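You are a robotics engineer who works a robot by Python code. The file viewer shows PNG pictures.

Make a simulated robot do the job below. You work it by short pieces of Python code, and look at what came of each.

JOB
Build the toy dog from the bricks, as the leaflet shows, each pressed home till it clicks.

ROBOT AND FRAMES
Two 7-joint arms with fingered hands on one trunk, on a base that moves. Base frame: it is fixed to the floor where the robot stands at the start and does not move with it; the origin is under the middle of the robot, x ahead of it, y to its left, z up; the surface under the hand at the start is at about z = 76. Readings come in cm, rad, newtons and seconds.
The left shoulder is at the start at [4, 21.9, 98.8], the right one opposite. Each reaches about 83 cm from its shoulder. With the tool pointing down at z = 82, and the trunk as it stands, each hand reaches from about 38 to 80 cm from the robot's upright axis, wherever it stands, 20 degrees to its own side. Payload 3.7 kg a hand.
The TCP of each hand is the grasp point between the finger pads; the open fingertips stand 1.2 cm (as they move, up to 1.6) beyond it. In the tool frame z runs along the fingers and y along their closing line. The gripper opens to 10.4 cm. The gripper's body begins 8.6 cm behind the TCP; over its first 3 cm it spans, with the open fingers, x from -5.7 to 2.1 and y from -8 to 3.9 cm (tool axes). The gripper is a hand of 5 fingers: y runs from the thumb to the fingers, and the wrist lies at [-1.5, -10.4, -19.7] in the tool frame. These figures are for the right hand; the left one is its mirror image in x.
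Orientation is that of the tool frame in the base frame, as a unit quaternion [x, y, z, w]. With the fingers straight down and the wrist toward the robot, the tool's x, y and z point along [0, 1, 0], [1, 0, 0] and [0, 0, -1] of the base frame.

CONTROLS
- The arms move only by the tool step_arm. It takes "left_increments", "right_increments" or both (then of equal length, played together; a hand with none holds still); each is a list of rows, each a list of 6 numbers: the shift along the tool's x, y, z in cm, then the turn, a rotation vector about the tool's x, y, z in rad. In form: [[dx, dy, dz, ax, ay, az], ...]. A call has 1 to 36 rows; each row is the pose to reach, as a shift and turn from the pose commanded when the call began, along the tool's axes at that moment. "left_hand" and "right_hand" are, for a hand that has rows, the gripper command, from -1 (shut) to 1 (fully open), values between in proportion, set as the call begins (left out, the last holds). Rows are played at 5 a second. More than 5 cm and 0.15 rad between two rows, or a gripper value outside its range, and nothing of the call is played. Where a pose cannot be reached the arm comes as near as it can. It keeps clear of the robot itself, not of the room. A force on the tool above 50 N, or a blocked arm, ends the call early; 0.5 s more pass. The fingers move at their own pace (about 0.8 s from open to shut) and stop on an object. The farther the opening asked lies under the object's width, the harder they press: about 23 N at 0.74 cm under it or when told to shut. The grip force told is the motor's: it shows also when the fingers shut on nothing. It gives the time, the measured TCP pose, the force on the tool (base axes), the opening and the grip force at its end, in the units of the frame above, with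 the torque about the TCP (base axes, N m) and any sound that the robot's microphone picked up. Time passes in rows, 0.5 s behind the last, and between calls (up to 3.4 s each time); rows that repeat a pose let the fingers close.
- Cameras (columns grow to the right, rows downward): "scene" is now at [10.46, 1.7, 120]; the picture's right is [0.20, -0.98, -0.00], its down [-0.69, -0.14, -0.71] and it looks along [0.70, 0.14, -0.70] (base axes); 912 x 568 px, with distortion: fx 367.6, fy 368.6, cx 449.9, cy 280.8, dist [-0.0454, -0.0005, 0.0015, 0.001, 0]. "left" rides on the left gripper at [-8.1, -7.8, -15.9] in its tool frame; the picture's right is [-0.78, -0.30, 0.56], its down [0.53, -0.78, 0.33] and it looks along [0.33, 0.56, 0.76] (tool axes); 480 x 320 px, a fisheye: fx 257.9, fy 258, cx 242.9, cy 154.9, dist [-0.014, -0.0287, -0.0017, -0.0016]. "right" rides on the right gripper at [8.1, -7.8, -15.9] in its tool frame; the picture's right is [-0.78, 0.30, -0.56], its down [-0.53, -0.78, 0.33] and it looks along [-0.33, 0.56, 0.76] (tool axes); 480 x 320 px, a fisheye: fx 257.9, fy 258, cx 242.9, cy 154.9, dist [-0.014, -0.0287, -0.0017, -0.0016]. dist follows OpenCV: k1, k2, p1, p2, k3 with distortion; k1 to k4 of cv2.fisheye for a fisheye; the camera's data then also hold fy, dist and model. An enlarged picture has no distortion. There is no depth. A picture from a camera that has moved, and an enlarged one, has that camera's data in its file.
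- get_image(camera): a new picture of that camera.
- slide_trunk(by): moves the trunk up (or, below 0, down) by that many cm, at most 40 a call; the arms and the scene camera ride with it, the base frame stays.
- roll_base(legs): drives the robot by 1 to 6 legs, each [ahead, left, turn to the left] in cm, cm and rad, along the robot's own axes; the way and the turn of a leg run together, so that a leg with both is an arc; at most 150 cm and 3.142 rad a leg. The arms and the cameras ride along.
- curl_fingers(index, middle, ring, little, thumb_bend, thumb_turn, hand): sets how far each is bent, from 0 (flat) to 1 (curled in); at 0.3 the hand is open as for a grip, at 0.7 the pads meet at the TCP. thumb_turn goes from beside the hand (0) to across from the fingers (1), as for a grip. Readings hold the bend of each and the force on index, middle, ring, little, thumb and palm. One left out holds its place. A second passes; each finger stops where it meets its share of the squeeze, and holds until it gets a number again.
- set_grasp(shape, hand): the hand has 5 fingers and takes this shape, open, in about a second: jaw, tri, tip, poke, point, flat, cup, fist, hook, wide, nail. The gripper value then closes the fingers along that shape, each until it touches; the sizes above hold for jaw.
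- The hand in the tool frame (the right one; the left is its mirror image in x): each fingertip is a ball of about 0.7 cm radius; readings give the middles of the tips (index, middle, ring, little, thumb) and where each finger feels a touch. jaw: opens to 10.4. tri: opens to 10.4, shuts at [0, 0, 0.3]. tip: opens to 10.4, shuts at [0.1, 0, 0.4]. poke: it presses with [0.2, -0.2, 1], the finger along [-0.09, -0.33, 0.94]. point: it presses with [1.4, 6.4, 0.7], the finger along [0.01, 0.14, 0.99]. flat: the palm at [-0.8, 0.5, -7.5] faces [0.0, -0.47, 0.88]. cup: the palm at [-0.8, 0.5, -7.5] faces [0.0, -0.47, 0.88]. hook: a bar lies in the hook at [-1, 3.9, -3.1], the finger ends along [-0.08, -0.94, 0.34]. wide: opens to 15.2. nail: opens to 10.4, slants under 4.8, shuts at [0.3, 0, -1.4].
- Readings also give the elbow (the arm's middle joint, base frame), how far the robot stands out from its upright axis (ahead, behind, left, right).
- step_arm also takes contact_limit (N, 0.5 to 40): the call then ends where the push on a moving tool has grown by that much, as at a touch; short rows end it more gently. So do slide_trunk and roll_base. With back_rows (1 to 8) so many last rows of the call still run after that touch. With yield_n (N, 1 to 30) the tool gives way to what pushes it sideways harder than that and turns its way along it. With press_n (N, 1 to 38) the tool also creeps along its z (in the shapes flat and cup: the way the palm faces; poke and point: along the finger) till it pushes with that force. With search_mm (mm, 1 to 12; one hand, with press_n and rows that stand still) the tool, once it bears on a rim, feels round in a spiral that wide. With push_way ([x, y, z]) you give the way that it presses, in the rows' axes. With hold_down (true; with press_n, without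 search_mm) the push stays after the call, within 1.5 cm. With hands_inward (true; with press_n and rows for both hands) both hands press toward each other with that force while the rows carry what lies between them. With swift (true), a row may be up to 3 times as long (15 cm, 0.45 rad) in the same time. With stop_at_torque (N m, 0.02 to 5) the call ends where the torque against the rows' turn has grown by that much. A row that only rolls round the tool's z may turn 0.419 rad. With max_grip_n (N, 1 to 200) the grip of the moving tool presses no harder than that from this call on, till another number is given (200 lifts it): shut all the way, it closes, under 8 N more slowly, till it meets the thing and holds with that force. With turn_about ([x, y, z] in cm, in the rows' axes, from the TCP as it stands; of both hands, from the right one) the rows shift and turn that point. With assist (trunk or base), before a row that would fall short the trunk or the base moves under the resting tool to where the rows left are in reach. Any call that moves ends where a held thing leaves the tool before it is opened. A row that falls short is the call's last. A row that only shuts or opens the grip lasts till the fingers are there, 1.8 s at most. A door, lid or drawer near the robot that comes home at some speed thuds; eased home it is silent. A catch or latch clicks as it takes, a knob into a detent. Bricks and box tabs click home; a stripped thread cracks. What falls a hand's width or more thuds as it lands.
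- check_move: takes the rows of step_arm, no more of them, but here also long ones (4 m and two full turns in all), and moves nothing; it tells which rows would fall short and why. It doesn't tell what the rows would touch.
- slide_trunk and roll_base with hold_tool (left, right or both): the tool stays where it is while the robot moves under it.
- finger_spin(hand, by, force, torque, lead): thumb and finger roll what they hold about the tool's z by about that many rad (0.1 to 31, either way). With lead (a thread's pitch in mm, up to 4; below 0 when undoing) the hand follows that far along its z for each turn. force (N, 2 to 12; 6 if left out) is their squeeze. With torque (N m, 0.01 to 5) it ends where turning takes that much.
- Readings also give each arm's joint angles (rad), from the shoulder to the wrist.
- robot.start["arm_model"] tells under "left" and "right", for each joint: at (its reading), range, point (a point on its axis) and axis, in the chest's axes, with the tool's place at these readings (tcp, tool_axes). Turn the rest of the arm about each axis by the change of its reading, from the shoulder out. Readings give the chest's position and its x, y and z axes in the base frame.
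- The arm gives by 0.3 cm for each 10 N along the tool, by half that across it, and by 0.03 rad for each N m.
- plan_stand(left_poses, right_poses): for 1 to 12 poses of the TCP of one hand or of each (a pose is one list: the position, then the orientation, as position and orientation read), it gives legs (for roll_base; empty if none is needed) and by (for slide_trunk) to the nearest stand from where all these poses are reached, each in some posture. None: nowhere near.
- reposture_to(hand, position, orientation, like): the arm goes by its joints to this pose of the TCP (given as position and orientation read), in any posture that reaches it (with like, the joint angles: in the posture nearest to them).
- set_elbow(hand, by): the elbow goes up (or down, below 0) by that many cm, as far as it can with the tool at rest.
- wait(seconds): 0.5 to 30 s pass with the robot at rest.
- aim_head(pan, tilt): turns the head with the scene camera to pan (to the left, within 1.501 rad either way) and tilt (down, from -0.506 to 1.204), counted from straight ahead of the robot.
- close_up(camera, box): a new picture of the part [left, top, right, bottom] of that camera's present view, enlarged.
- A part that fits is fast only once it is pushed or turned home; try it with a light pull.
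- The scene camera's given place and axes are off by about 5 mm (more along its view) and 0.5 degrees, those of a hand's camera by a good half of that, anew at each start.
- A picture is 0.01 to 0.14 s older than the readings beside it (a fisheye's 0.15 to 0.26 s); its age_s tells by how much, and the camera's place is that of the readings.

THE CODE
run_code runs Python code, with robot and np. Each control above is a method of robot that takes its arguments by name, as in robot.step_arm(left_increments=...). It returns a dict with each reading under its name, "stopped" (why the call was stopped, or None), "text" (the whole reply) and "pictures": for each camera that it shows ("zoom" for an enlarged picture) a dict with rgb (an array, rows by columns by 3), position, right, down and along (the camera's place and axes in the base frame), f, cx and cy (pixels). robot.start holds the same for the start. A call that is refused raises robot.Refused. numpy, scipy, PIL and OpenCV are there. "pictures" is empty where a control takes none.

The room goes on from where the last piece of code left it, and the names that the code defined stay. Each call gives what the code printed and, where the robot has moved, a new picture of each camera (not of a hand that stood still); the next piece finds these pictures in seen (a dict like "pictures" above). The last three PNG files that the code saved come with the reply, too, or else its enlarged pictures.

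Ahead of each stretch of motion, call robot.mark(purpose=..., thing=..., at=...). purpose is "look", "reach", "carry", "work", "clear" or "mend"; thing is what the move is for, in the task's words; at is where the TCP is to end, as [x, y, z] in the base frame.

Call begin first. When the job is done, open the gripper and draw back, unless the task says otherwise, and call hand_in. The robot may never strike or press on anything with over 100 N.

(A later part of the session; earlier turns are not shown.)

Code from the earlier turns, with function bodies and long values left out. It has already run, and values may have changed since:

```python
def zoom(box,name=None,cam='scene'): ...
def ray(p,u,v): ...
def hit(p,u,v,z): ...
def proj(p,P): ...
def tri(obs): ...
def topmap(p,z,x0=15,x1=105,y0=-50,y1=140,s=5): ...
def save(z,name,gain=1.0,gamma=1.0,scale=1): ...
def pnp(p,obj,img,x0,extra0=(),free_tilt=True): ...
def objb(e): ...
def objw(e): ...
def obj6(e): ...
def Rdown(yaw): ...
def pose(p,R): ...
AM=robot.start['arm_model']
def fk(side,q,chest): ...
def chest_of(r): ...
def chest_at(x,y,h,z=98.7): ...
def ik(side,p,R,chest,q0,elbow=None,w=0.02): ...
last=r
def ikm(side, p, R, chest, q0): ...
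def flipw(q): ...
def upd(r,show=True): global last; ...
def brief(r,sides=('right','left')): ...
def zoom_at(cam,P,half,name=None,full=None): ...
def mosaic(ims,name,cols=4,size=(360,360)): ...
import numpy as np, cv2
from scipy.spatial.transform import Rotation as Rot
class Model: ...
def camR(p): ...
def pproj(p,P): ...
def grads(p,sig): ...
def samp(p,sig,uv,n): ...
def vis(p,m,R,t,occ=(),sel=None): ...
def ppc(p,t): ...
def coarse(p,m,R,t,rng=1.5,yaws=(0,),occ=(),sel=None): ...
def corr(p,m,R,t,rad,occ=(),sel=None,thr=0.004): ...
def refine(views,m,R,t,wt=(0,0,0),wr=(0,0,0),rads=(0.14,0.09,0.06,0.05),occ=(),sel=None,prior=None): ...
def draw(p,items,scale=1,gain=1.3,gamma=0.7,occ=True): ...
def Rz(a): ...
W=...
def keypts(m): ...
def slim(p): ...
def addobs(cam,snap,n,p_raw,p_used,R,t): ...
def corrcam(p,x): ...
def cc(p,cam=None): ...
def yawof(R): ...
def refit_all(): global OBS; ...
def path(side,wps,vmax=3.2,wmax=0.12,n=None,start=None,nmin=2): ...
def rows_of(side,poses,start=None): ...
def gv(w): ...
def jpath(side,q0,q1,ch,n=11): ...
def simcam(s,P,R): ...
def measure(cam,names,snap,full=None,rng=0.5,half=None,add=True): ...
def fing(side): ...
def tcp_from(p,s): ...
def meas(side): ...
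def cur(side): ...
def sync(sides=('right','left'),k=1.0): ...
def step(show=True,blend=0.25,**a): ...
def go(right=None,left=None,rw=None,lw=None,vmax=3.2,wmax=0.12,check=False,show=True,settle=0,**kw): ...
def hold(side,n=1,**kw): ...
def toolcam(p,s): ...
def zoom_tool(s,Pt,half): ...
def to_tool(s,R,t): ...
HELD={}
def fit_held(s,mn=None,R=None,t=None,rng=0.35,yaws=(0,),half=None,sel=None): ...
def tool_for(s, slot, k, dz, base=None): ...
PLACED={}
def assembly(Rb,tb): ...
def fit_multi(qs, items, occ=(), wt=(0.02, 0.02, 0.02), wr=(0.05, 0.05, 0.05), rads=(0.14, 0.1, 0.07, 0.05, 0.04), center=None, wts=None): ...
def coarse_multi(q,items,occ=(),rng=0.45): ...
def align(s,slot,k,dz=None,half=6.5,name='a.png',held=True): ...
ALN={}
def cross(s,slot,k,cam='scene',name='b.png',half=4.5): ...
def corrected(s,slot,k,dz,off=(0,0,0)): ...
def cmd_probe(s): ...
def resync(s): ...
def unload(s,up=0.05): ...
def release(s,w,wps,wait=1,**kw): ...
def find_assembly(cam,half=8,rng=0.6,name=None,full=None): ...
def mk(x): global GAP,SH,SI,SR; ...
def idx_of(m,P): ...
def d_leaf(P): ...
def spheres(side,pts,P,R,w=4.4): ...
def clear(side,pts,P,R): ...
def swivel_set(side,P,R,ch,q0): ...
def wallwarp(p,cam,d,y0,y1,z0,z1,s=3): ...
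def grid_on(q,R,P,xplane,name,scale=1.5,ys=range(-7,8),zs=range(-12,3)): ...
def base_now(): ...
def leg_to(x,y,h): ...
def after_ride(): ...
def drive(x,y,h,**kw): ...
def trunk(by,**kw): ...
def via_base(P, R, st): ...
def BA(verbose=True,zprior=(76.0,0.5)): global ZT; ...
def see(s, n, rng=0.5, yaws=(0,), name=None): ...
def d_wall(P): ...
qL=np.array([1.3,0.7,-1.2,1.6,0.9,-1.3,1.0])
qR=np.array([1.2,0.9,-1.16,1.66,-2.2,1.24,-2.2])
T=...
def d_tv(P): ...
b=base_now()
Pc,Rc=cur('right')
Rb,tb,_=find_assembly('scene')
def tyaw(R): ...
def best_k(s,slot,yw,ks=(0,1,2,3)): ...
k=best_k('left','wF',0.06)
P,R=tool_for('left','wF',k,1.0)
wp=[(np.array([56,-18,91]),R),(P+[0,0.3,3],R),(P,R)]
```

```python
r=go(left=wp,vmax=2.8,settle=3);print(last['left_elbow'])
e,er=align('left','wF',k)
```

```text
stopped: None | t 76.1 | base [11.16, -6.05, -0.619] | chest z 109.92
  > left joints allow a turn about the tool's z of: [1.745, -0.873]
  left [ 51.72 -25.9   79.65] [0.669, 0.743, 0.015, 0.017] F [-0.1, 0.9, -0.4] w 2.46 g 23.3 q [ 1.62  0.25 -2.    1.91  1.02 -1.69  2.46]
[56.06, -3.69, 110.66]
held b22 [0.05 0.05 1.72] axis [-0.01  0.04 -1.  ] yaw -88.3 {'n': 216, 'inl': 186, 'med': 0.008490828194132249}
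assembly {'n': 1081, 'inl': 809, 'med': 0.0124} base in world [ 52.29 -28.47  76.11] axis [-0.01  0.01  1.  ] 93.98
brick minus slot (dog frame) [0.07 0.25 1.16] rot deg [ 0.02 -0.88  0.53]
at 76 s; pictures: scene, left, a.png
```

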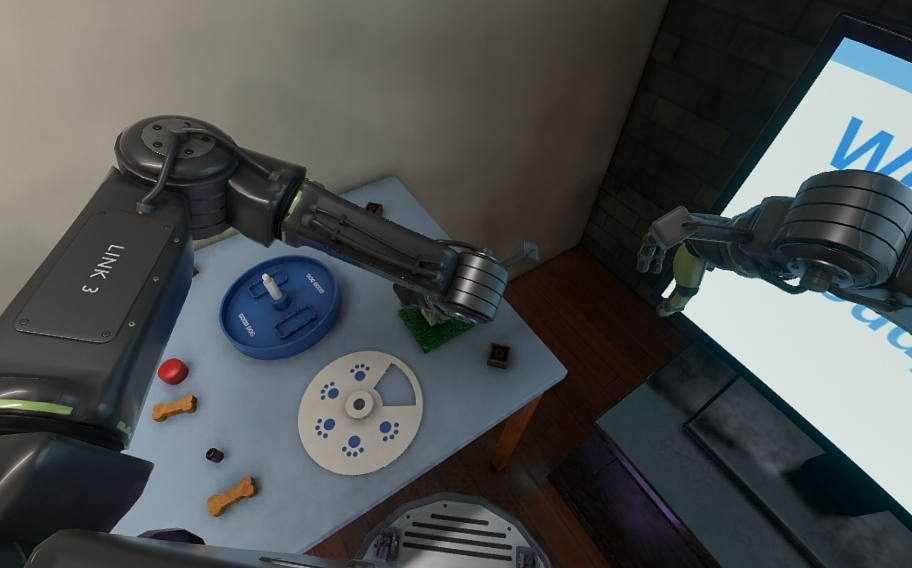

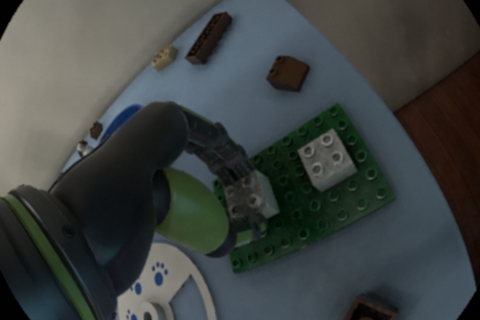

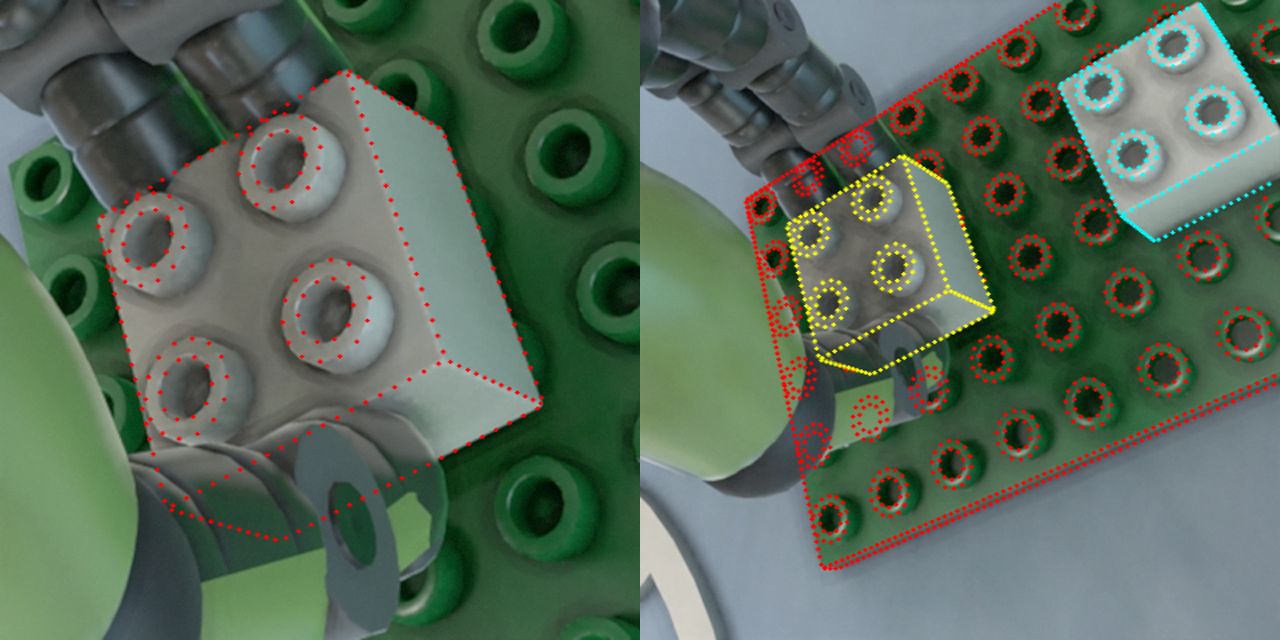

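```python
def lower(s,slot,k,dzs=(0.85,0.7,0.55,0.4,0.25,0.1,-0.05,-0.2),limit=5,off=(0,0,0),thing=None):
    poses=[corrected(s,slot,k,d,off) for d in dzs]
    if thing: robot.mark(purpose='work',thing=thing,at=corrected(s,slot,k,0)[0].tolist())
    r=step(**{s+'_increments':rows_of(s,poses)},contact_limit=limit);resync(s);fing(s);print('  torque',last[s+'_torque']);return r
lower('left','wF',k,thing='second white 2x2 brick')
e,er=align('left','wF',k)
```

```text
stopped: stopped in row 7 (left hand): the force on the tool changed by as much as was asked; the commanded pose now lies on the row's line, as far along as the tool got | t 78.1 | base [11.16, -6.05, -0.619] | chest z 109.92
  > left joints allow a turn about the tool's z of: [1.745, -0.873]
  > stopped in row 7 (left hand): the force on the tool changed by as much as was asked; the commanded pose now lies on the row's line, as far along as the tool got
  left [ 52.02 -26.19  78.8 ] [0.669, 0.743, 0.013, 0.022] F [0.6, -1.6, 1.2] w 2.46 g 22.7 q [ 1.61  0.26 -2.01  1.9   0.99 -1.67  2.47]
  tips [[-0.66, 1.91, 0.41], [0.91, 2.01, 0.32], [2.47, -0.47, -6.51], [3.68, -0.58, -7.09], [-0.03, -2.13, 0.26]] forces [11.7, 9.9, 0.0, 0.1, 21.3, 0.1]
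  torque [0.01, 0.04, -0.01]
held b22 [0.07 0.03 1.7 ] axis [-0.02  0.05 -1.  ] yaw -88.0 {'n': 221, 'inl': 196, 'med': 0.006573269138397338}
assembly {'n': 1041, 'inl': 794, 'med': 0.013} base in world [ 52.1  -28.41  76.07] axis [-0.01  0.01  1.  ] 93.64
brick minus slot (dog frame) [-0.03 -0.16  0.42] rot deg [ 0.34 -0.46  0.37]
at 78 s; pictures: scene, left, a.png
```

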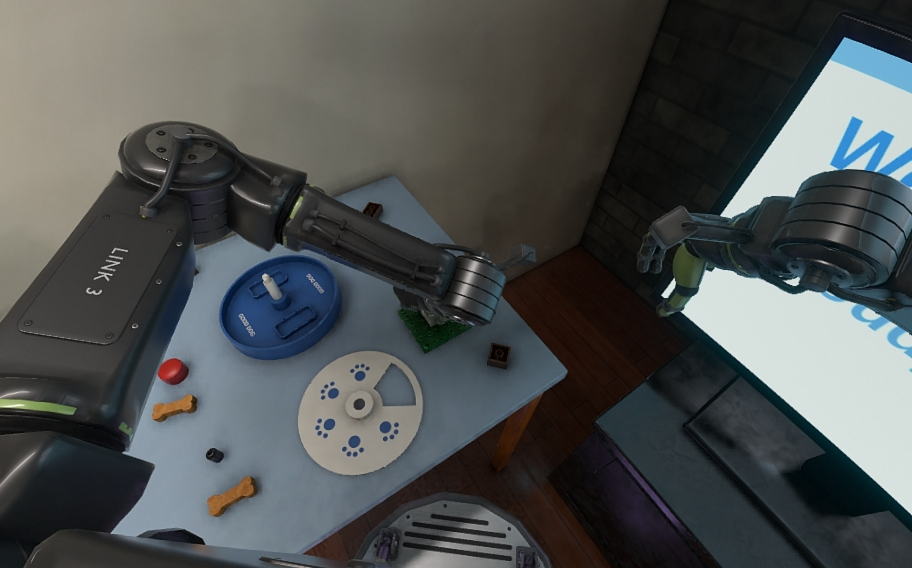

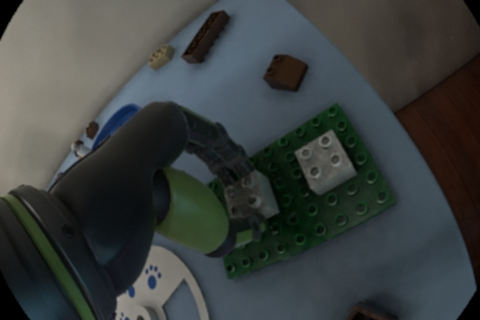

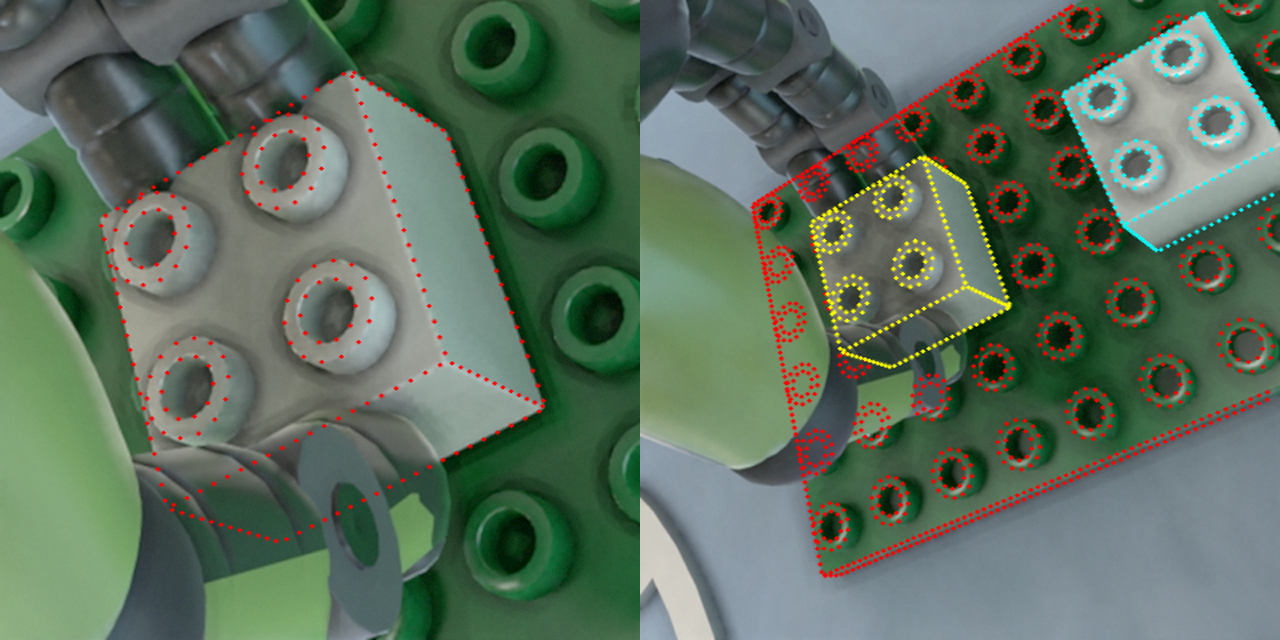

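```python
tb,Rb=ALN['left'];Pc,Rc=cur('left');d=Rb.apply([0.02,0.12,0])
r=step(left_increments=rows_of('left',[(Pc+d*0.6+[0,0,0.06],Rc),(Pc+d+[0,0,0.03],Rc),(Pc+d-[0,0,0.1],Rc),(Pc+d-[0,0,0.2],Rc),(Pc+d-[0,0,0.3],Rc),(Pc+d-[0,0,0.4],Rc)]),contact_limit=5);resync('left');fing('left')
e,er=align('left','wF',k)
```

```text
stopped: stopped in row 6 (left hand): the force on the tool changed by as much as was asked; the commanded pose now lies on the row's line, as far along as the tool got | t 80.0 | base [11.16, -6.05, -0.619] | chest z 109.92
  > left joints allow a turn about the tool's z of: [1.745, -0.873]
  > stopped in row 6 (left hand): the force on the tool changed by as much as was asked; the commanded pose now lies on the row's line, as far along as the tool got
  left [ 51.87 -26.25  78.75] [0.669, 0.743, 0.013, 0.022] F [-0.1, 0.4, 1.1] w 2.46 g 22.8 q [ 1.6   0.25 -2.01  1.9   0.98 -1.68  2.47]
  tips [[-0.66, 1.91, 0.41], [0.91, 2.01, 0.32], [2.47, -0.47, -6.51], [3.68, -0.58, -7.09], [-0.03, -2.13, 0.26]] forces [11.7, 9.9, 0.1, 0.0, 21.5, 0.0]
held b22 [0.08 0.04 1.7 ] axis [-0.02  0.04 -1.  ] yaw -88.0 {'n': 219, 'inl': 196, 'med': 0.0064334712714542745}
assembly {'n': 1018, 'inl': 754, 'med': 0.0123} base in world [ 52.13 -28.42  76.1 ] axis [-0.01  0.01  1.  ] 93.71
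brick minus slot (dog frame) [ 0.   -0.02  0.31] rot deg [-0.2  -0.86  0.24]
at 80 s; pictures: scene, a.png
```

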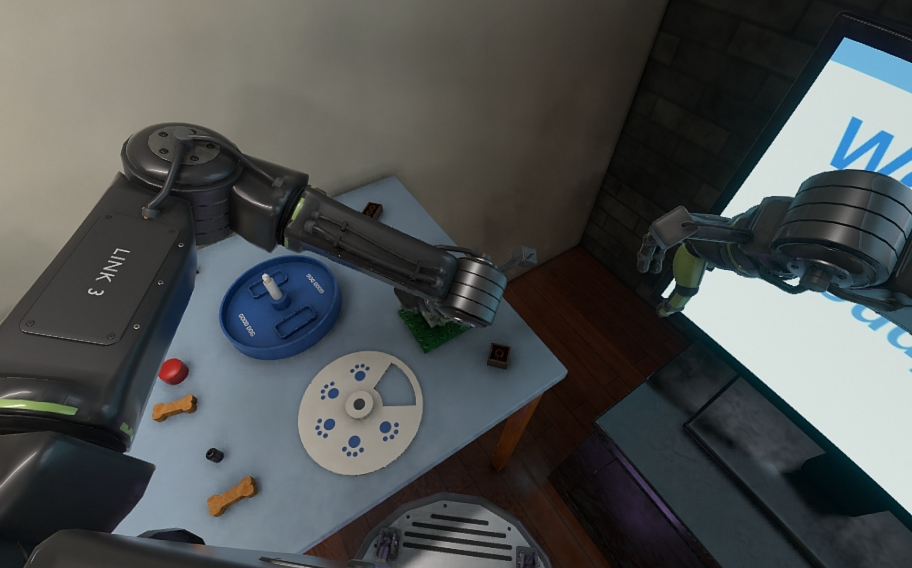

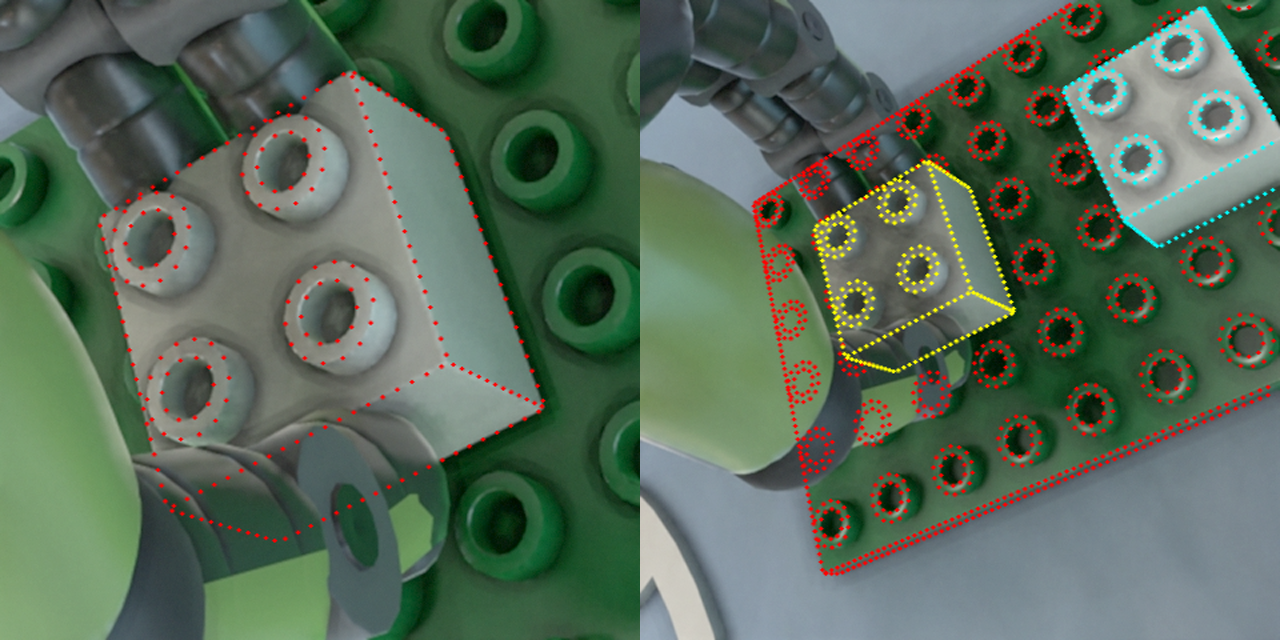

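```python
def press(s,N=20,n=7):
    way=cur(s)[1].inv().apply([0,0,-1]).tolist()
    r=hold(s,n,press_n=N,push_way=way);fing(s);print('  mean',last[s+'_mean force'],'torque',last[s+'_torque']);return r
r=press('left',20)
e,er=align('left','wF',k)
```

```text
stopped: None | t 81.5 | base [11.16, -6.05, -0.619] | chest z 110.06
  > left joints allow a turn about the tool's z of: [1.745, -0.873]
  > heard: click
  left [ 51.88 -26.25  78.35] [0.669, 0.743, 0.012, 0.026] F [-2.0, 1.7, 20.8] w 2.49 g 23.2 q [ 1.59  0.25 -2.01  1.89  0.97 -1.67  2.47]
  tips [[-0.87, 1.94, 0.38], [0.91, 2.01, 0.32], [2.47, -0.47, -6.51], [3.68, -0.58, -7.09], [-0.03, -2.13, 0.26]] forces [12.2, 11.3, 0.1, 0.1, 29.0, 0.0]
  mean [-0.73, 1.76, 14.13] torque [-0.04, 0.08, 0.02]
held b22 [0.14 0.08 1.63] axis [-0.03  0.04 -1.  ] yaw -87.8 {'n': 221, 'inl': 195, 'med': 0.006989012062542594}
assembly {'n': 1020, 'inl': 768, 'med': 0.0126} base in world [ 52.16 -28.55  76.16] axis [-0.01  0.01  1.  ] 93.54
brick minus slot (dog frame) [ 0.02 -0.03 -0.03] rot deg [-0.29 -0.6   0.19]
at 82 s; pictures: scene, left, a.png
```

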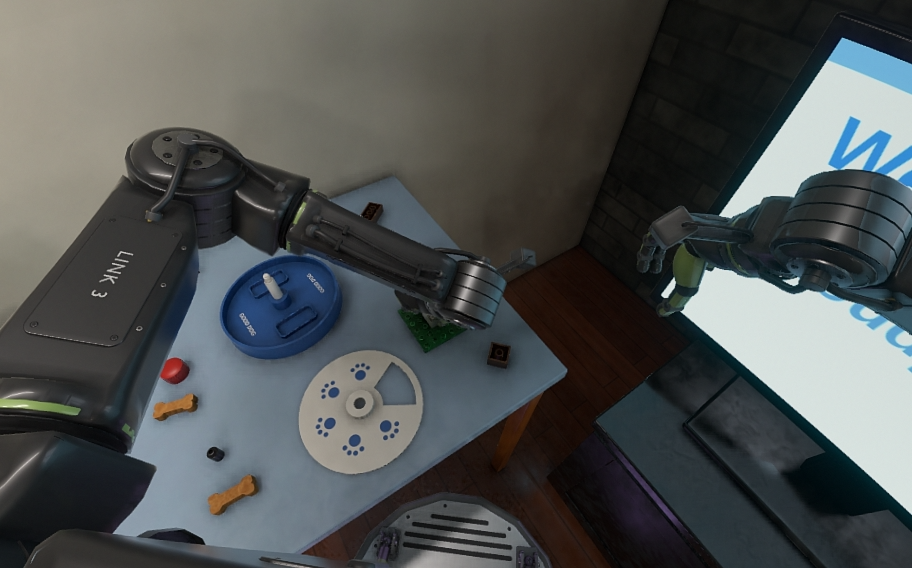

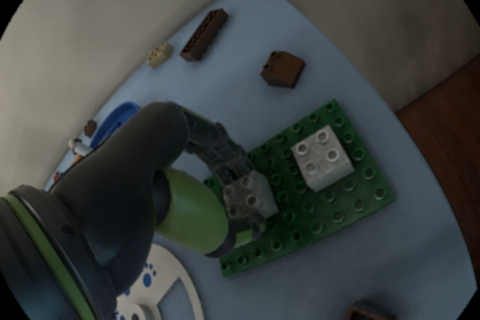

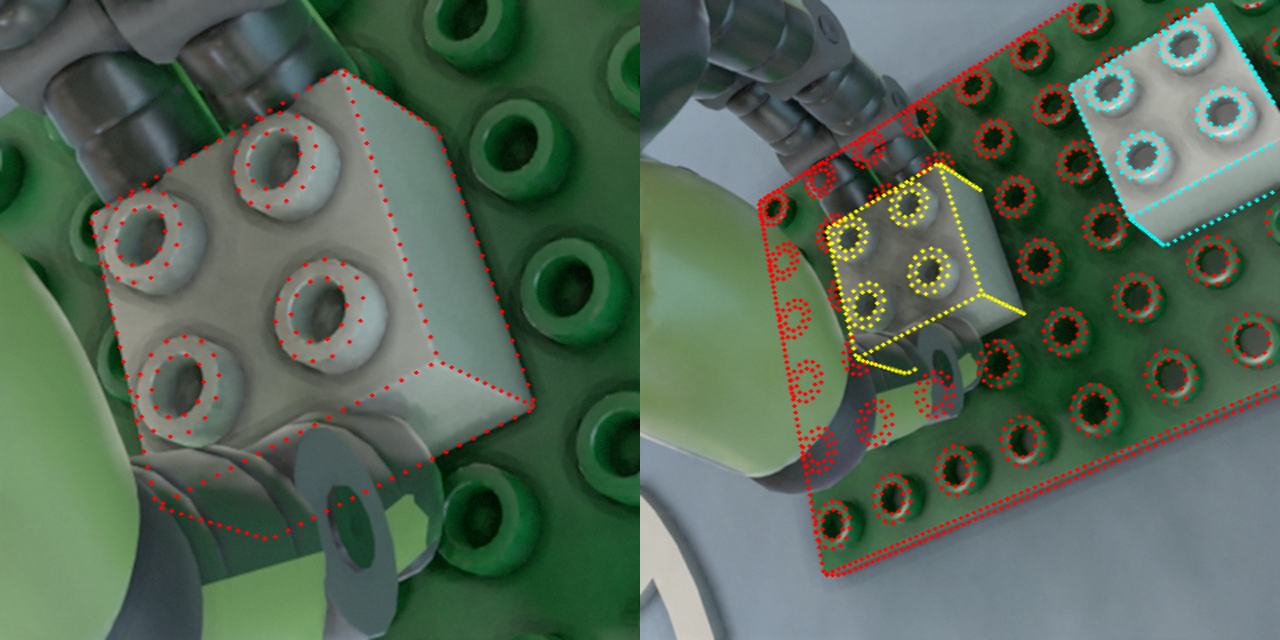

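```python
PLACED['wF']=('b22',k)
robot.mark(purpose='clear',thing='second white 2x2 brick',at=[52,-26,82])
unload('left',0.08)
def two(rp,lp,rdelay=0,ldelay=0,settle=2,check=False,**kw):
    # pose lists for both hands, padded to one length
    a={}
    R_=[[0]*6]*rdelay+rows_of('right',rp);L_=[[0]*6]*ldelay+rows_of('left',lp);n=max(len(R_),len(L_))+settle
    a['right_increments']=R_+[R_[-1]]*(n-len(R_));a['left_increments']=L_+[L_[-1]]*(n-len(L_))
    if check:
        r=robot.check_move(**a);print(n,'rows;',[l for l in r['text'].split('\n') if 'fingertips' not in l]);return r
    return step(**a,**kw)
pc,Rc=cur('left');t=W['br22'][2];Rg=Rdown(yawof(W['br22'][1]));yd=Rg.apply([0,1,0])
lp=path('left',[(pc+[0,0,4],Rc),(np.array([58,-15,91]),Rdown(0.15)),(np.array([73,3,91.5]),Rg),(t+[0,0,7]-1.8*yd,Rg)],vmax=3.4)
t2=W['br22u'][2];Rg2=Rdown(yawof(W['br22u'][1])-np.pi/2)
rp=path('right',[(t2+[-1,-2,10],Rg2),(t2+[0,0,5],Rg2)],vmax=2.2)
print(len(lp),len(rp));two(rp,lp,rdelay=8,check=True)
```

```text
stopped: None | t 82.4 | base [11.16, -6.06, -0.619] | chest z 109.93
  > left joints allow a turn about the tool's z of: [1.745, -0.873]
  left [ 51.9  -26.22  78.51] [0.672, 0.74, 0.013, 0.023] F [0.4, -1.0, 0.5] w 2.45 g 22.6 q [ 1.59  0.26 -2.01  1.9   0.97 -1.68  2.47]
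19 12
22 rows; ['every row is in reach']
at 82 s; pictures: scene
```

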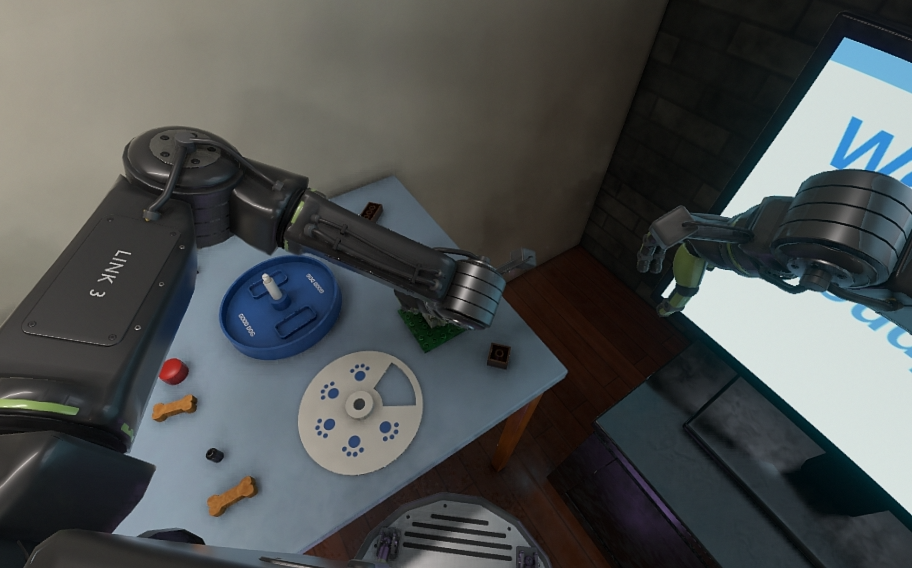

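```python
robot.mark(purpose='reach',thing='two brown 2x2 bricks',at=(t+[0,0,1.9]).tolist())
HELD.pop('left');r=two(rp,lp,rdelay=8,ldelay=1,left_hand=gv(5.2));print(last['right_elbow'],d_tv(last['right_elbow'])-7,last['left_elbow'])
GL=see('left','br22',name='a.png');GR=see('right','br22u',name='b.png')
```

```text
stopped: None | t 88.3 | base [11.16, -6.05, -0.619] | chest z 110.02
  > left joints allow a turn about the tool's z of: [2.094, -1.571]
  > right joints allow a turn about the tool's z of: [4.712, -1.396]
  right [ 40.28 -31.55  83.31] [0.92, 0.391, -0.003, 0.001] F [0.1, -0.6, -0.4] w 5.24 g 0.0 q [ 1.46  0.39 -1.74  2.23 -2.37  1.75 -1.16]
  left [83.57 11.18 82.92] [0.56, 0.829, -0.001, -0.003] F [-0.6, 0.2, -0.4] w 5.21 g 0.1 q [ 1.77  1.31 -2.06  1.55  0.96 -1.13  1.47]
[20.32, -52.38, 106.6] [9.68] [52.91, 28.01, 111.15]
see br22 [85.02 11.59 76.22] d [-0.16 -0.07  0.14] 22.2 {'n': 249, 'inl': 225, 'med': 0.005175291050761513}
see br22u [ 40.27 -31.57  78.47] d [-0.02 -0.04  0.05] 45.8 {'n': 212, 'inl': 204, 'med': 0.008511263437936139}
at 88 s; pictures: scene, right, left, a.png, b.png
```

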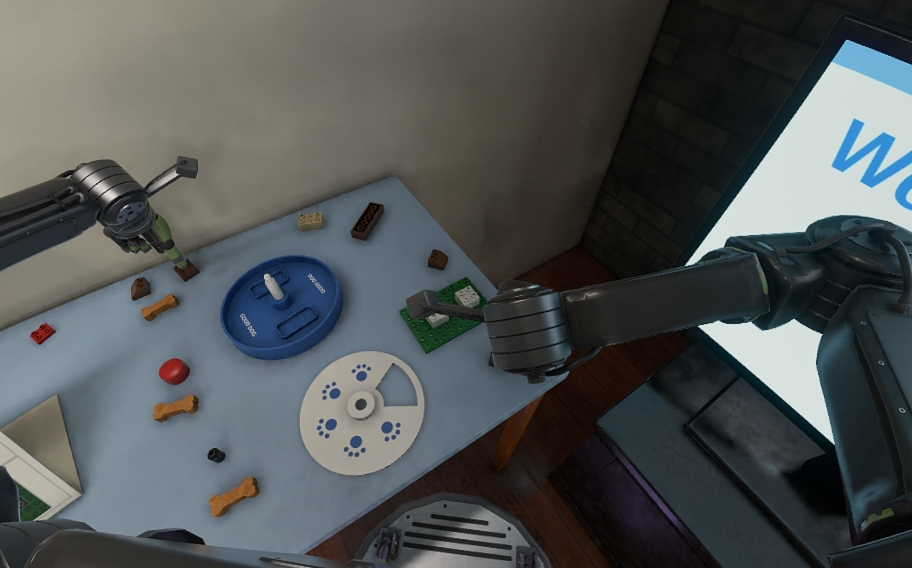

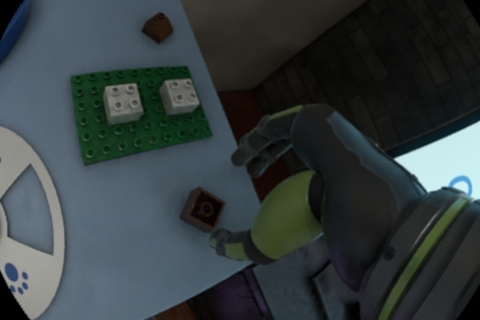

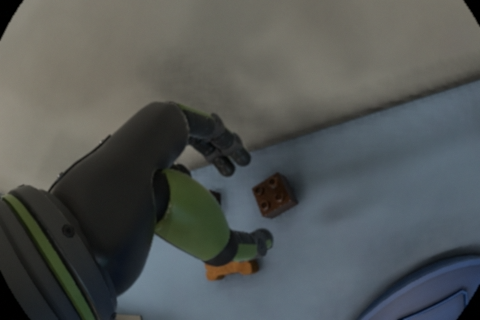

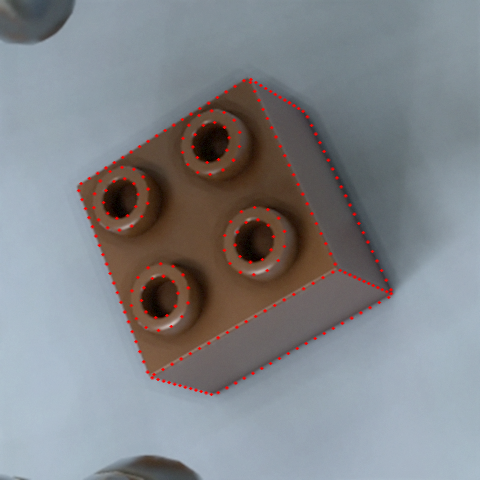

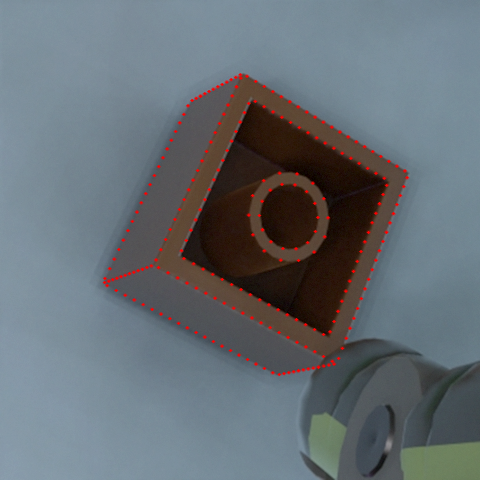

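```python
Rw,tw=GL;Rg=Rdown(yawof(Rw));yd=Rg.apply([0,1,0]);PgL=tw+[0,0,1.65]-0.65*yd
Rw2,tw2=GR;Rg2=Rdown(yawof(Rw2)-np.pi/2);PgR=tw2+[0,0,-0.3]
r=go(left=[(PgL+[0,0,2.5],Rg),(PgL,Rg)],right=[(PgR+[0,0,2.5],Rg2),(PgR,Rg2)],vmax=1.4,contact_limit=4,settle=1);fing('left');fing('right')
if not r['stopped']:
    step(left_increments=[[0]*6],right_increments=[[0]*6],left_hand=-1,right_hand=-1,blend=0);fing('left');fing('right')
    Rh,th=to_tool('left',Rw,tw);HELD['left']=('b22',Rh,th*[1,0,1]);HELD['right']=('b22',)+to_tool('right',Rw2,tw2)
    mosaic([fit_held('left',rng=0.6),fit_held('right',rng=0.5)],'a.png',2,(480,480))
```

```text
stopped: None | t 90.9 | base [11.16, -6.05, -0.619] | chest z 110.19
  > left joints allow a turn about the tool's z of: [0.698, -1.396]
  > right joints allow a turn about the tool's z of: [4.712, -1.396]
  right [ 40.25 -31.35  78.1 ] [0.92, 0.391, -0.003, 0.001] F [-0.2, 0.3, 1.5] w 5.24 g 0.0 q [ 1.37  0.38 -1.85  2.16 -2.51  1.68 -1.13]
  left [84.69 11.27 77.78] [0.56, 0.829, -0.002, -0.004] F [-1.1, 0.8, 0.1] w 5.21 g 0.0 q [ 1.64  1.24 -2.09  1.43  0.94 -0.99  1.54]
  tips [[-0.8, 3.33, 0.38], [0.89, 3.33, 0.32], [2.49, -0.7, -5.49], [3.64, -0.89, -6.12], [0.07, -3.36, 0.29]] forces [0.0, 0.0, 0.1, 0.0, 0.1, 0.0]
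  tips [[0.79, 3.29, 0.42], [-0.9, 3.34, 0.35], [-2.47, -0.71, -5.5], [-3.61, -0.81, -6.26], [0.03, -3.41, 0.27]] forces [0.0, 0.0, 0.0, 0.1, 0.1, 0.1]
stopped: None | t 92.8 | base [11.16, -6.05, -0.619] | chest z 110.19
  > left joints allow a turn about the tool's z of: [0.698, -1.396]
  > right joints allow a turn about the tool's z of: [4.712, -1.396]
  right [ 40.25 -31.36  78.11] [0.92, 0.391, -0.003, 0.001] F [0.3, -0.1, 0.0] w 2.34 g 23.0 q [ 1.37  0.38 -1.84  2.16 -2.51  1.68 -1.13]
  left [84.68 11.26 77.79] [0.56, 0.828, -0.002, -0.003] F [-0.4, -0.9, -1.1] w 2.53 g 22.6 q [ 1.64  1.24 -2.09  1.43  0.94 -0.99  1.54]
  tips [[-0.84, 1.88, 0.42], [0.86, 1.98, 0.33], [2.58, -0.71, -6.06], [3.65, -0.8, -6.69], [-0.05, -2.2, 0.35]] forces [10.6, 9.9, 0.0, 0.0, 20.5, 0.1]
  tips [[0.88, 1.89, 0.35], [-0.88, 1.82, 0.45], [-2.54, -0.71, -6.1], [-3.57, -0.7, -6.77], [-0.01, -2.17, 0.31]] forces [11.3, 11.2, 0.0, 0.1, 22.4, 0.1]
held b22 [0.25 0.01 1.65] axis [ 0.02 -0.01 -1.  ] yaw 89.7 {'n': 218, 'inl': 187, 'med': 0.008345448533424676}
held b22 [ 0.04 -0.08 -0.57] axis [ 0.01 -0.03  1.  ] yaw 1.5 {'n': 202, 'inl': 181, 'med': 0.01097043072656106}
at 93 s; pictures: scene, right, left, a.png
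```

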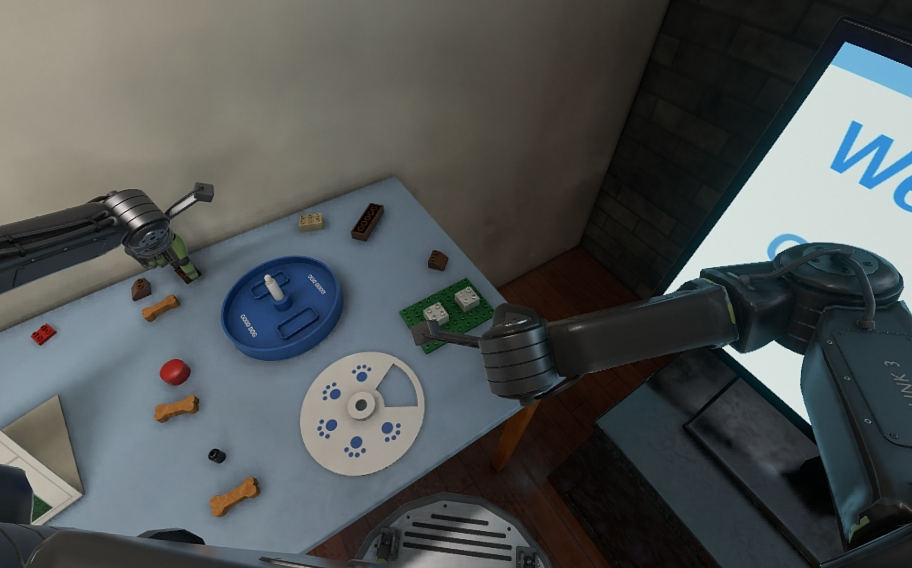

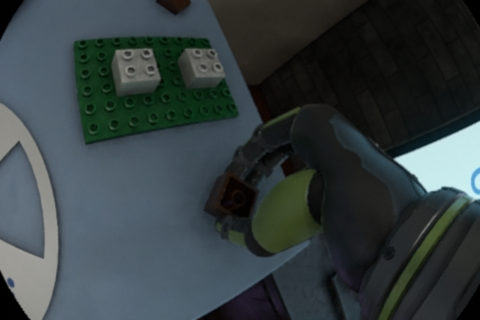

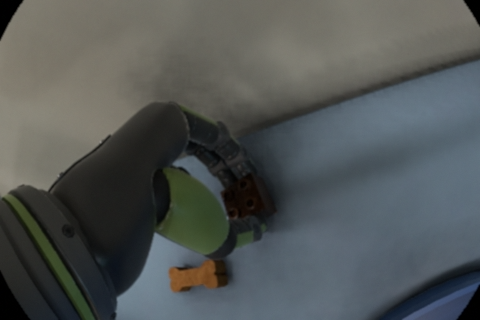

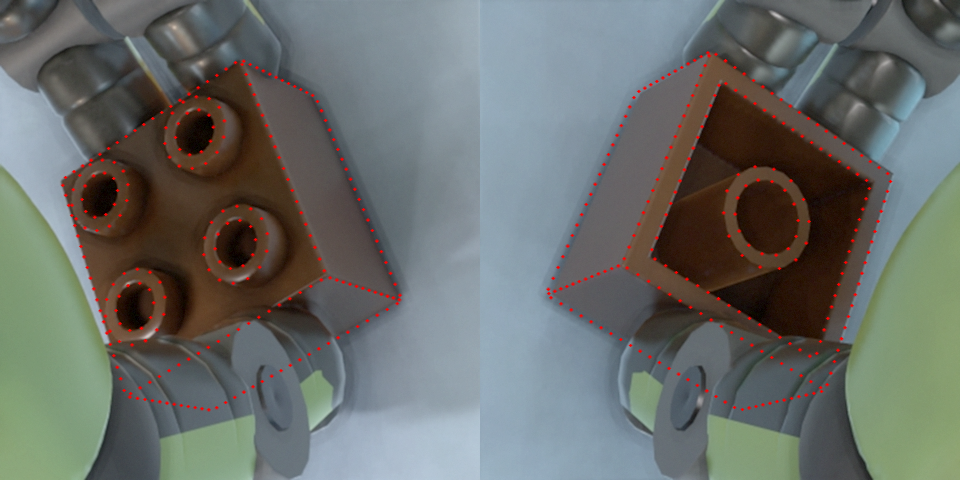

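```python
def relax():
    b=base_now();R=Rz(b[2]);return np.array([b[0],b[1],0]),R
def rel(p): o,R=relax();return o+R.apply(p)
def hand_R(zdir,roll):
    # zdir in the robot's axes; y starts along 'ahead' and rolls toward 'up'
    o,Rb=relax();z=np.array(zdir,float);z/=np.linalg.norm(z);f=np.array([1,0,0.]);f-=z*(f@z);f/=np.linalg.norm(f)
    u=np.cross(f,z);u*=np.sign(u[2]);y=np.cos(roll)*f+np.sin(roll)*u
    return Rb*Rot.from_matrix(np.array([np.cross(y,z),y,z]).T)
def follow(side,poses,q,ch):
    worst=9;em=0;tv=99;lo,hi=np.array(AM[side]['range']).T;dq=0
    for P,R in poses:
        qn,e,pts=ik(side,P,R,ch,q,w=0.05);dq=max(dq,np.abs(qn-q).max());q=qn;worst=min(worst,np.minimum(q-lo,hi-q).min());em=max(em,e);tv=min(tv,d_tv(pts[3])[0]-7)
    return q,dict(margin=round(worst,2),err=round(em,2),tv=round(tv,1),dq=round(dq,2),elbow=pts[3].round(0))
ch=chest_of(last);qR=np.array(last['right_joint angles']);qLp=np.array([1.62,0.25,-2.,1.91,1.02,-1.69,2.46])
H=rel([46,0,98]);startL=(np.array([52,-26,82.]),Rdown(0.06))
for al in (0,30,45,60,90):
    Rr=hand_R([0,1,0],np.radians(al));ps=path('right',[(rel([42,-18,92]),cur('right')[1]),(H,Rr)])
    print('R',al,len(ps),*follow('right',ps,qR,ch))
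for be in (-90,-60,-45,-30,0,45,90):
    Rl_=hand_R([0,-1,0],np.radians(be));ps=path('left',[(H+Rl_.apply([0,0,-6]),Rl_),(H,Rl_)],start=startL)
    print('L',be,len(ps),*follow('left',ps,qLp,ch))
```

```text
R 0 21 [ 0.64  0.8  -0.93  2.09 -2.66  0.2  -1.07] {'margin': np.float64(0.16), 'err': np.float64(0.0), 'tv': np.float64(5.2), 'dq': np.float64(0.23), 'elbow': array([  1., -53.,  92.])}
R 30 22 [ 0.53  0.71 -0.88  1.92 -2.77 -0.21 -1.5 ] {'margin': np.float64(0.09), 'err': np.float64(0.0), 'tv': np.float64(5.2), 'dq': np.float64(0.29), 'elbow': array([  2., -50.,  89.])}
R 45 23 [ 0.55  0.67 -0.89  1.8  -2.86 -0.44 -1.63] {'margin': np.float64(0.0), 'err': np.float64(0.0), 'tv': np.float64(5.2), 'dq': np.float64(0.32), 'elbow': array([  3., -50.,  89.])}
R 60 24 [ 0.62  0.64 -0.96  1.68 -2.86 -0.67 -1.82] {'margin': np.float64(0.0), 'err': np.float64(0.0), 'tv': np.float64(5.2), 'dq': np.float64(0.42), 'elbow': array([  5., -50.,  90.])}
R 90 26 [ 0.84  0.59 -1.17  1.42 -2.86 -1.1  -2.19] {'margin': np.float64(0.0), 'err': np.float64(0.0), 'tv': np.float64(5.2), 'dq': np.float64(0.59), 'elbow': array([ 10., -52.,  93.])}
L -90 19 [ 1.39  0.81 -1.39  1.84  2.03 -0.89  2.4 ] {'margin': np.float64(0.37), 'err': np.float64(0.0), 'tv': np.float64(60.4), 'dq': np.float64(0.1), 'elbow': array([ 59.,  13., 106.])}
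L -60 17 [ 1.39  0.9  -1.48  2.04  1.56 -0.56  2.38] {'margin': np.float64(0.38), 'err': np.float64(0.0), 'tv': np.float64(60.7), 'dq': np.float64(0.16), 'elbow': array([ 58.,  16., 106.])}
L -45 17 [ 1.3   0.92 -1.45  2.1   1.18 -0.45  2.46] {'margin': np.float64(0.37), 'err': np.float64(0.0), 'tv': np.float64(60.7), 'dq': np.float64(0.22), 'elbow': array([ 58.,  17., 105.])}
L -30 17 [ 1.13  0.92 -1.34  2.13  0.78 -0.38  2.52] {'margin': np.float64(0.29), 'err': np.float64(0.0), 'tv': np.float64(60.8), 'dq': np.float64(0.16), 'elbow': array([ 57.,  18., 102.])}
L 0 18 [ 0.76  0.86 -1.09  2.09  0.02 -0.18  2.59] {'margin': np.float64(0.19), 'err': np.float64(0.0), 'tv': np.float64(60.7), 'dq': np.float64(0.23), 'elbow': array([54., 19., 95.])}
L 45 21 [ 0.27  0.35 -0.4   1.8  -0.82  0.56  2.4 ] {'margin': np.float64(0.0), 'err': np.float64(0.0), 'tv': np.float64(60.4), 'dq': np.float64(0.59), 'elbow': array([41., 12., 82.])}
L 90 25 [ 1.66  0.42 -2.57  1.75 -1.69 -1.61  3.  ] {'margin': np.float64(0.0), 'err': np.float64(8.54), 'tv': np.float64(60.0), 'dq': np.float64(0.87), 'elbow': array([ 58.,   2., 111.])}
at 93 s; pictures: none, as the robot has not moved
```

```python
Rb,tb,_=find_assembly('right');print(W['base'][2]);W['base']=('base',Rb,(tb+np.array([52.16,-28.47,76.11]))/2)
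k=best_k('left','bF',0.06);P,R=tool_for('left','bF',k,1.0);print(k,P)
pc,Rc=cur('left')
lp=path('left',[(pc+[-1,-0.3,4],Rc),(np.array([73,3,92]),Rc),(np.array([58,-15,91.5]),R),(P+[0,0.3,3.5],R),(P,R)],vmax=3.2)
pr,Rr=cur('right');WAIT=(rel([41,-21,92]),Rr)
rp=path('right',[(pr+[0,0,4],Rr),WAIT],vmax=2.6)
robot.mark(purpose='carry',thing='brown 2x2 brick',at=P.tolist())
r=two(rp,lp,settle=3);print(last['right_elbow'],d_tv(last['right_elbow'])-7)
e,er=align('left','bF',k)
```

```text
right base [ 52.13 -28.68  76.19] 93.36 {'n': 1786, 'inl': 1232, 'med': 0.0163}
[ 52.08 -28.48  76.17]
3 [ 52.01 -26.46  81.32]
stopped: None | t 98.8 | base [11.16, -6.05, -0.619] | chest z 110.15
  > left joints allow a turn about the tool's z of: [1.571, -1.047]
  > right joints allow a turn about the tool's z of: [5.061, -0.873]
  right [ 32.36 -46.85  92.18] [0.92, 0.391, -0.002, 0.001] F [-1.0, -0.6, -0.8] w 2.25 g 23.2 q [ 1.65  1.06 -1.59  2.4  -2.15  1.53 -1.65]
  left [ 52.1  -26.44  81.31] [0.688, 0.726, 0.002, -0.008] F [0.3, 0.5, 0.6] w 2.44 g 23.6 q [ 1.64  0.29 -1.95  1.9   1.05 -1.66  2.34]
[0.38, -58.07, 111.65] [5.4]
held b22 [0.33 0.08 1.74] axis [ 0.01  0.   -1.  ] yaw 90.1 {'n': 222, 'inl': 199, 'med': 0.005933339599380099}
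assembly {'n': 1210, 'inl': 902, 'med': 0.0132} base in world [ 52.28 -28.4   76.15] axis [-0.01  0.    1.  ] 93.16
brick minus slot (dog frame) [-0.09  0.04  0.91] rot deg [ 0.82 -0.78 -0.19]
at 99 s; pictures: scene, right, left, a.png
```

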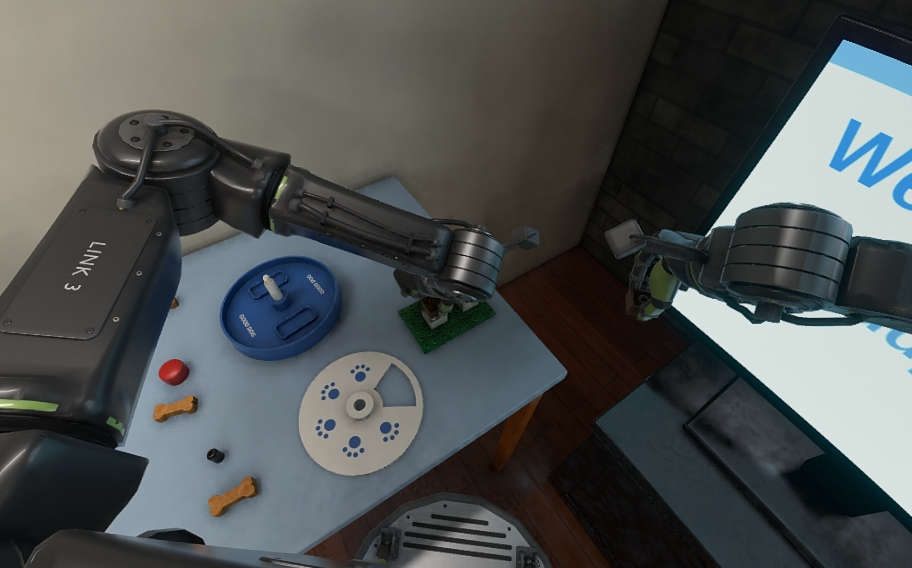

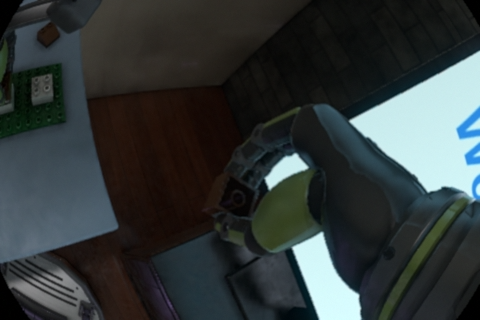

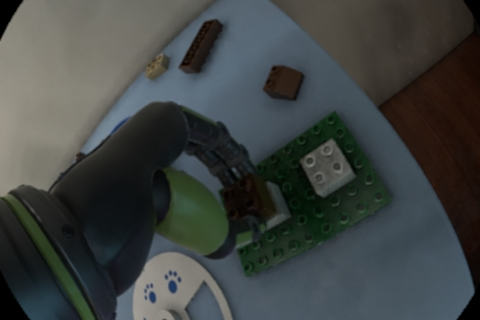

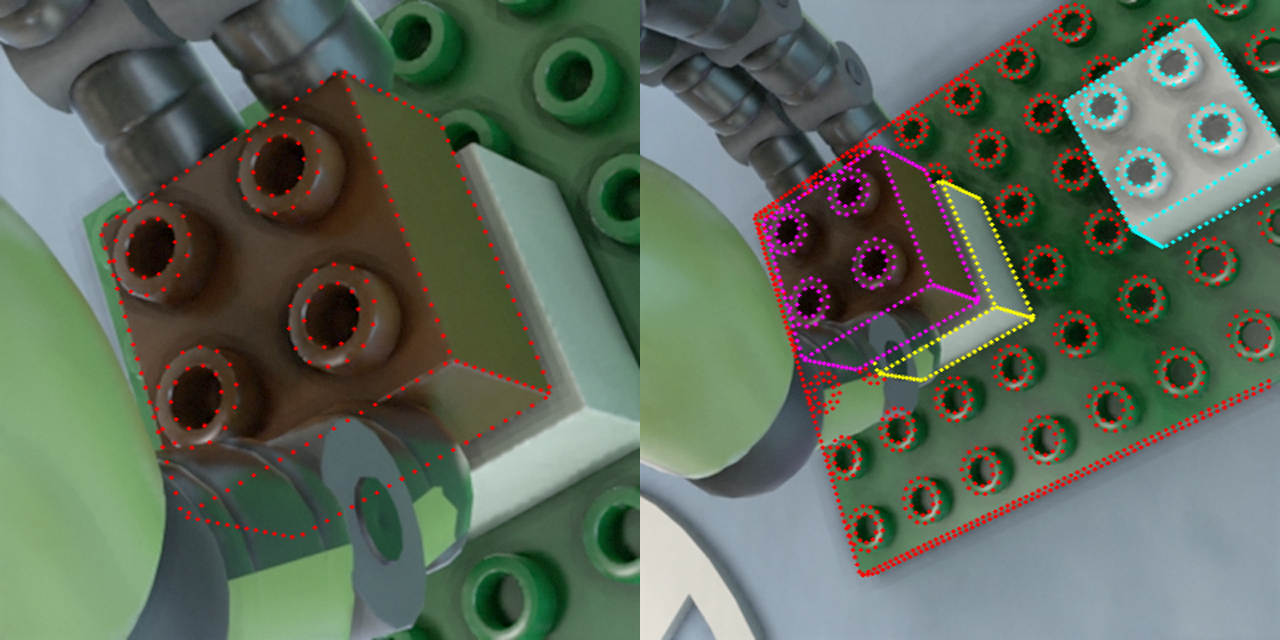

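```python
lower('left','bF',k,dzs=(0.7,0.55,0.4,0.25,0.1,-0.05,-0.2),thing='brown 2x2 brick')
e,er=align('left','bF',k)
```

```text
stopped: stopped in row 7 (left hand): the force on the tool changed by as much as was asked; the commanded pose now lies on the row's line, as far along as the tool got | t 100.8 | base [11.16, -6.05, -0.619] | chest z 110.15
  > left joints allow a turn about the tool's z of: [1.571, -0.873]
  > stopped in row 7 (left hand): the force on the tool changed by as much as was asked; the commanded pose now lies on the row's line, as far along as the tool got
  left [ 52.1  -26.43  80.57] [0.687, 0.727, 0.006, -0.001] F [1.0, 0.2, 0.7] w 2.45 g 23.0 q [ 1.62  0.29 -1.96  1.9   1.02 -1.66  2.36]
  tips [[-0.84, 1.88, 0.42], [0.92, 1.83, 0.34], [2.47, -0.4, -6.51], [3.74, -0.52, -7.12], [0.08, -2.18, 0.24]] forces [10.9, 11.5, 0.0, 0.0, 22.0, 0.0]
  torque [0.04, 0.01, -0.03]
held b22 [0.36 0.08 1.72] axis [-0.01  0.   -1.  ] yaw 90.3 {'n': 222, 'inl': 207, 'med': 0.006465273266952286}
assembly {'n': 1209, 'inl': 916, 'med': 0.0125} base in world [ 52.2  -28.46  76.13] axis [-0.01  0.    1.  ] 92.94
brick minus slot (dog frame) [ 0.04 -0.05  0.21] rot deg [-0.09 -1.26 -0.01]
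at 101 s; pictures: scene, left, a.png
```

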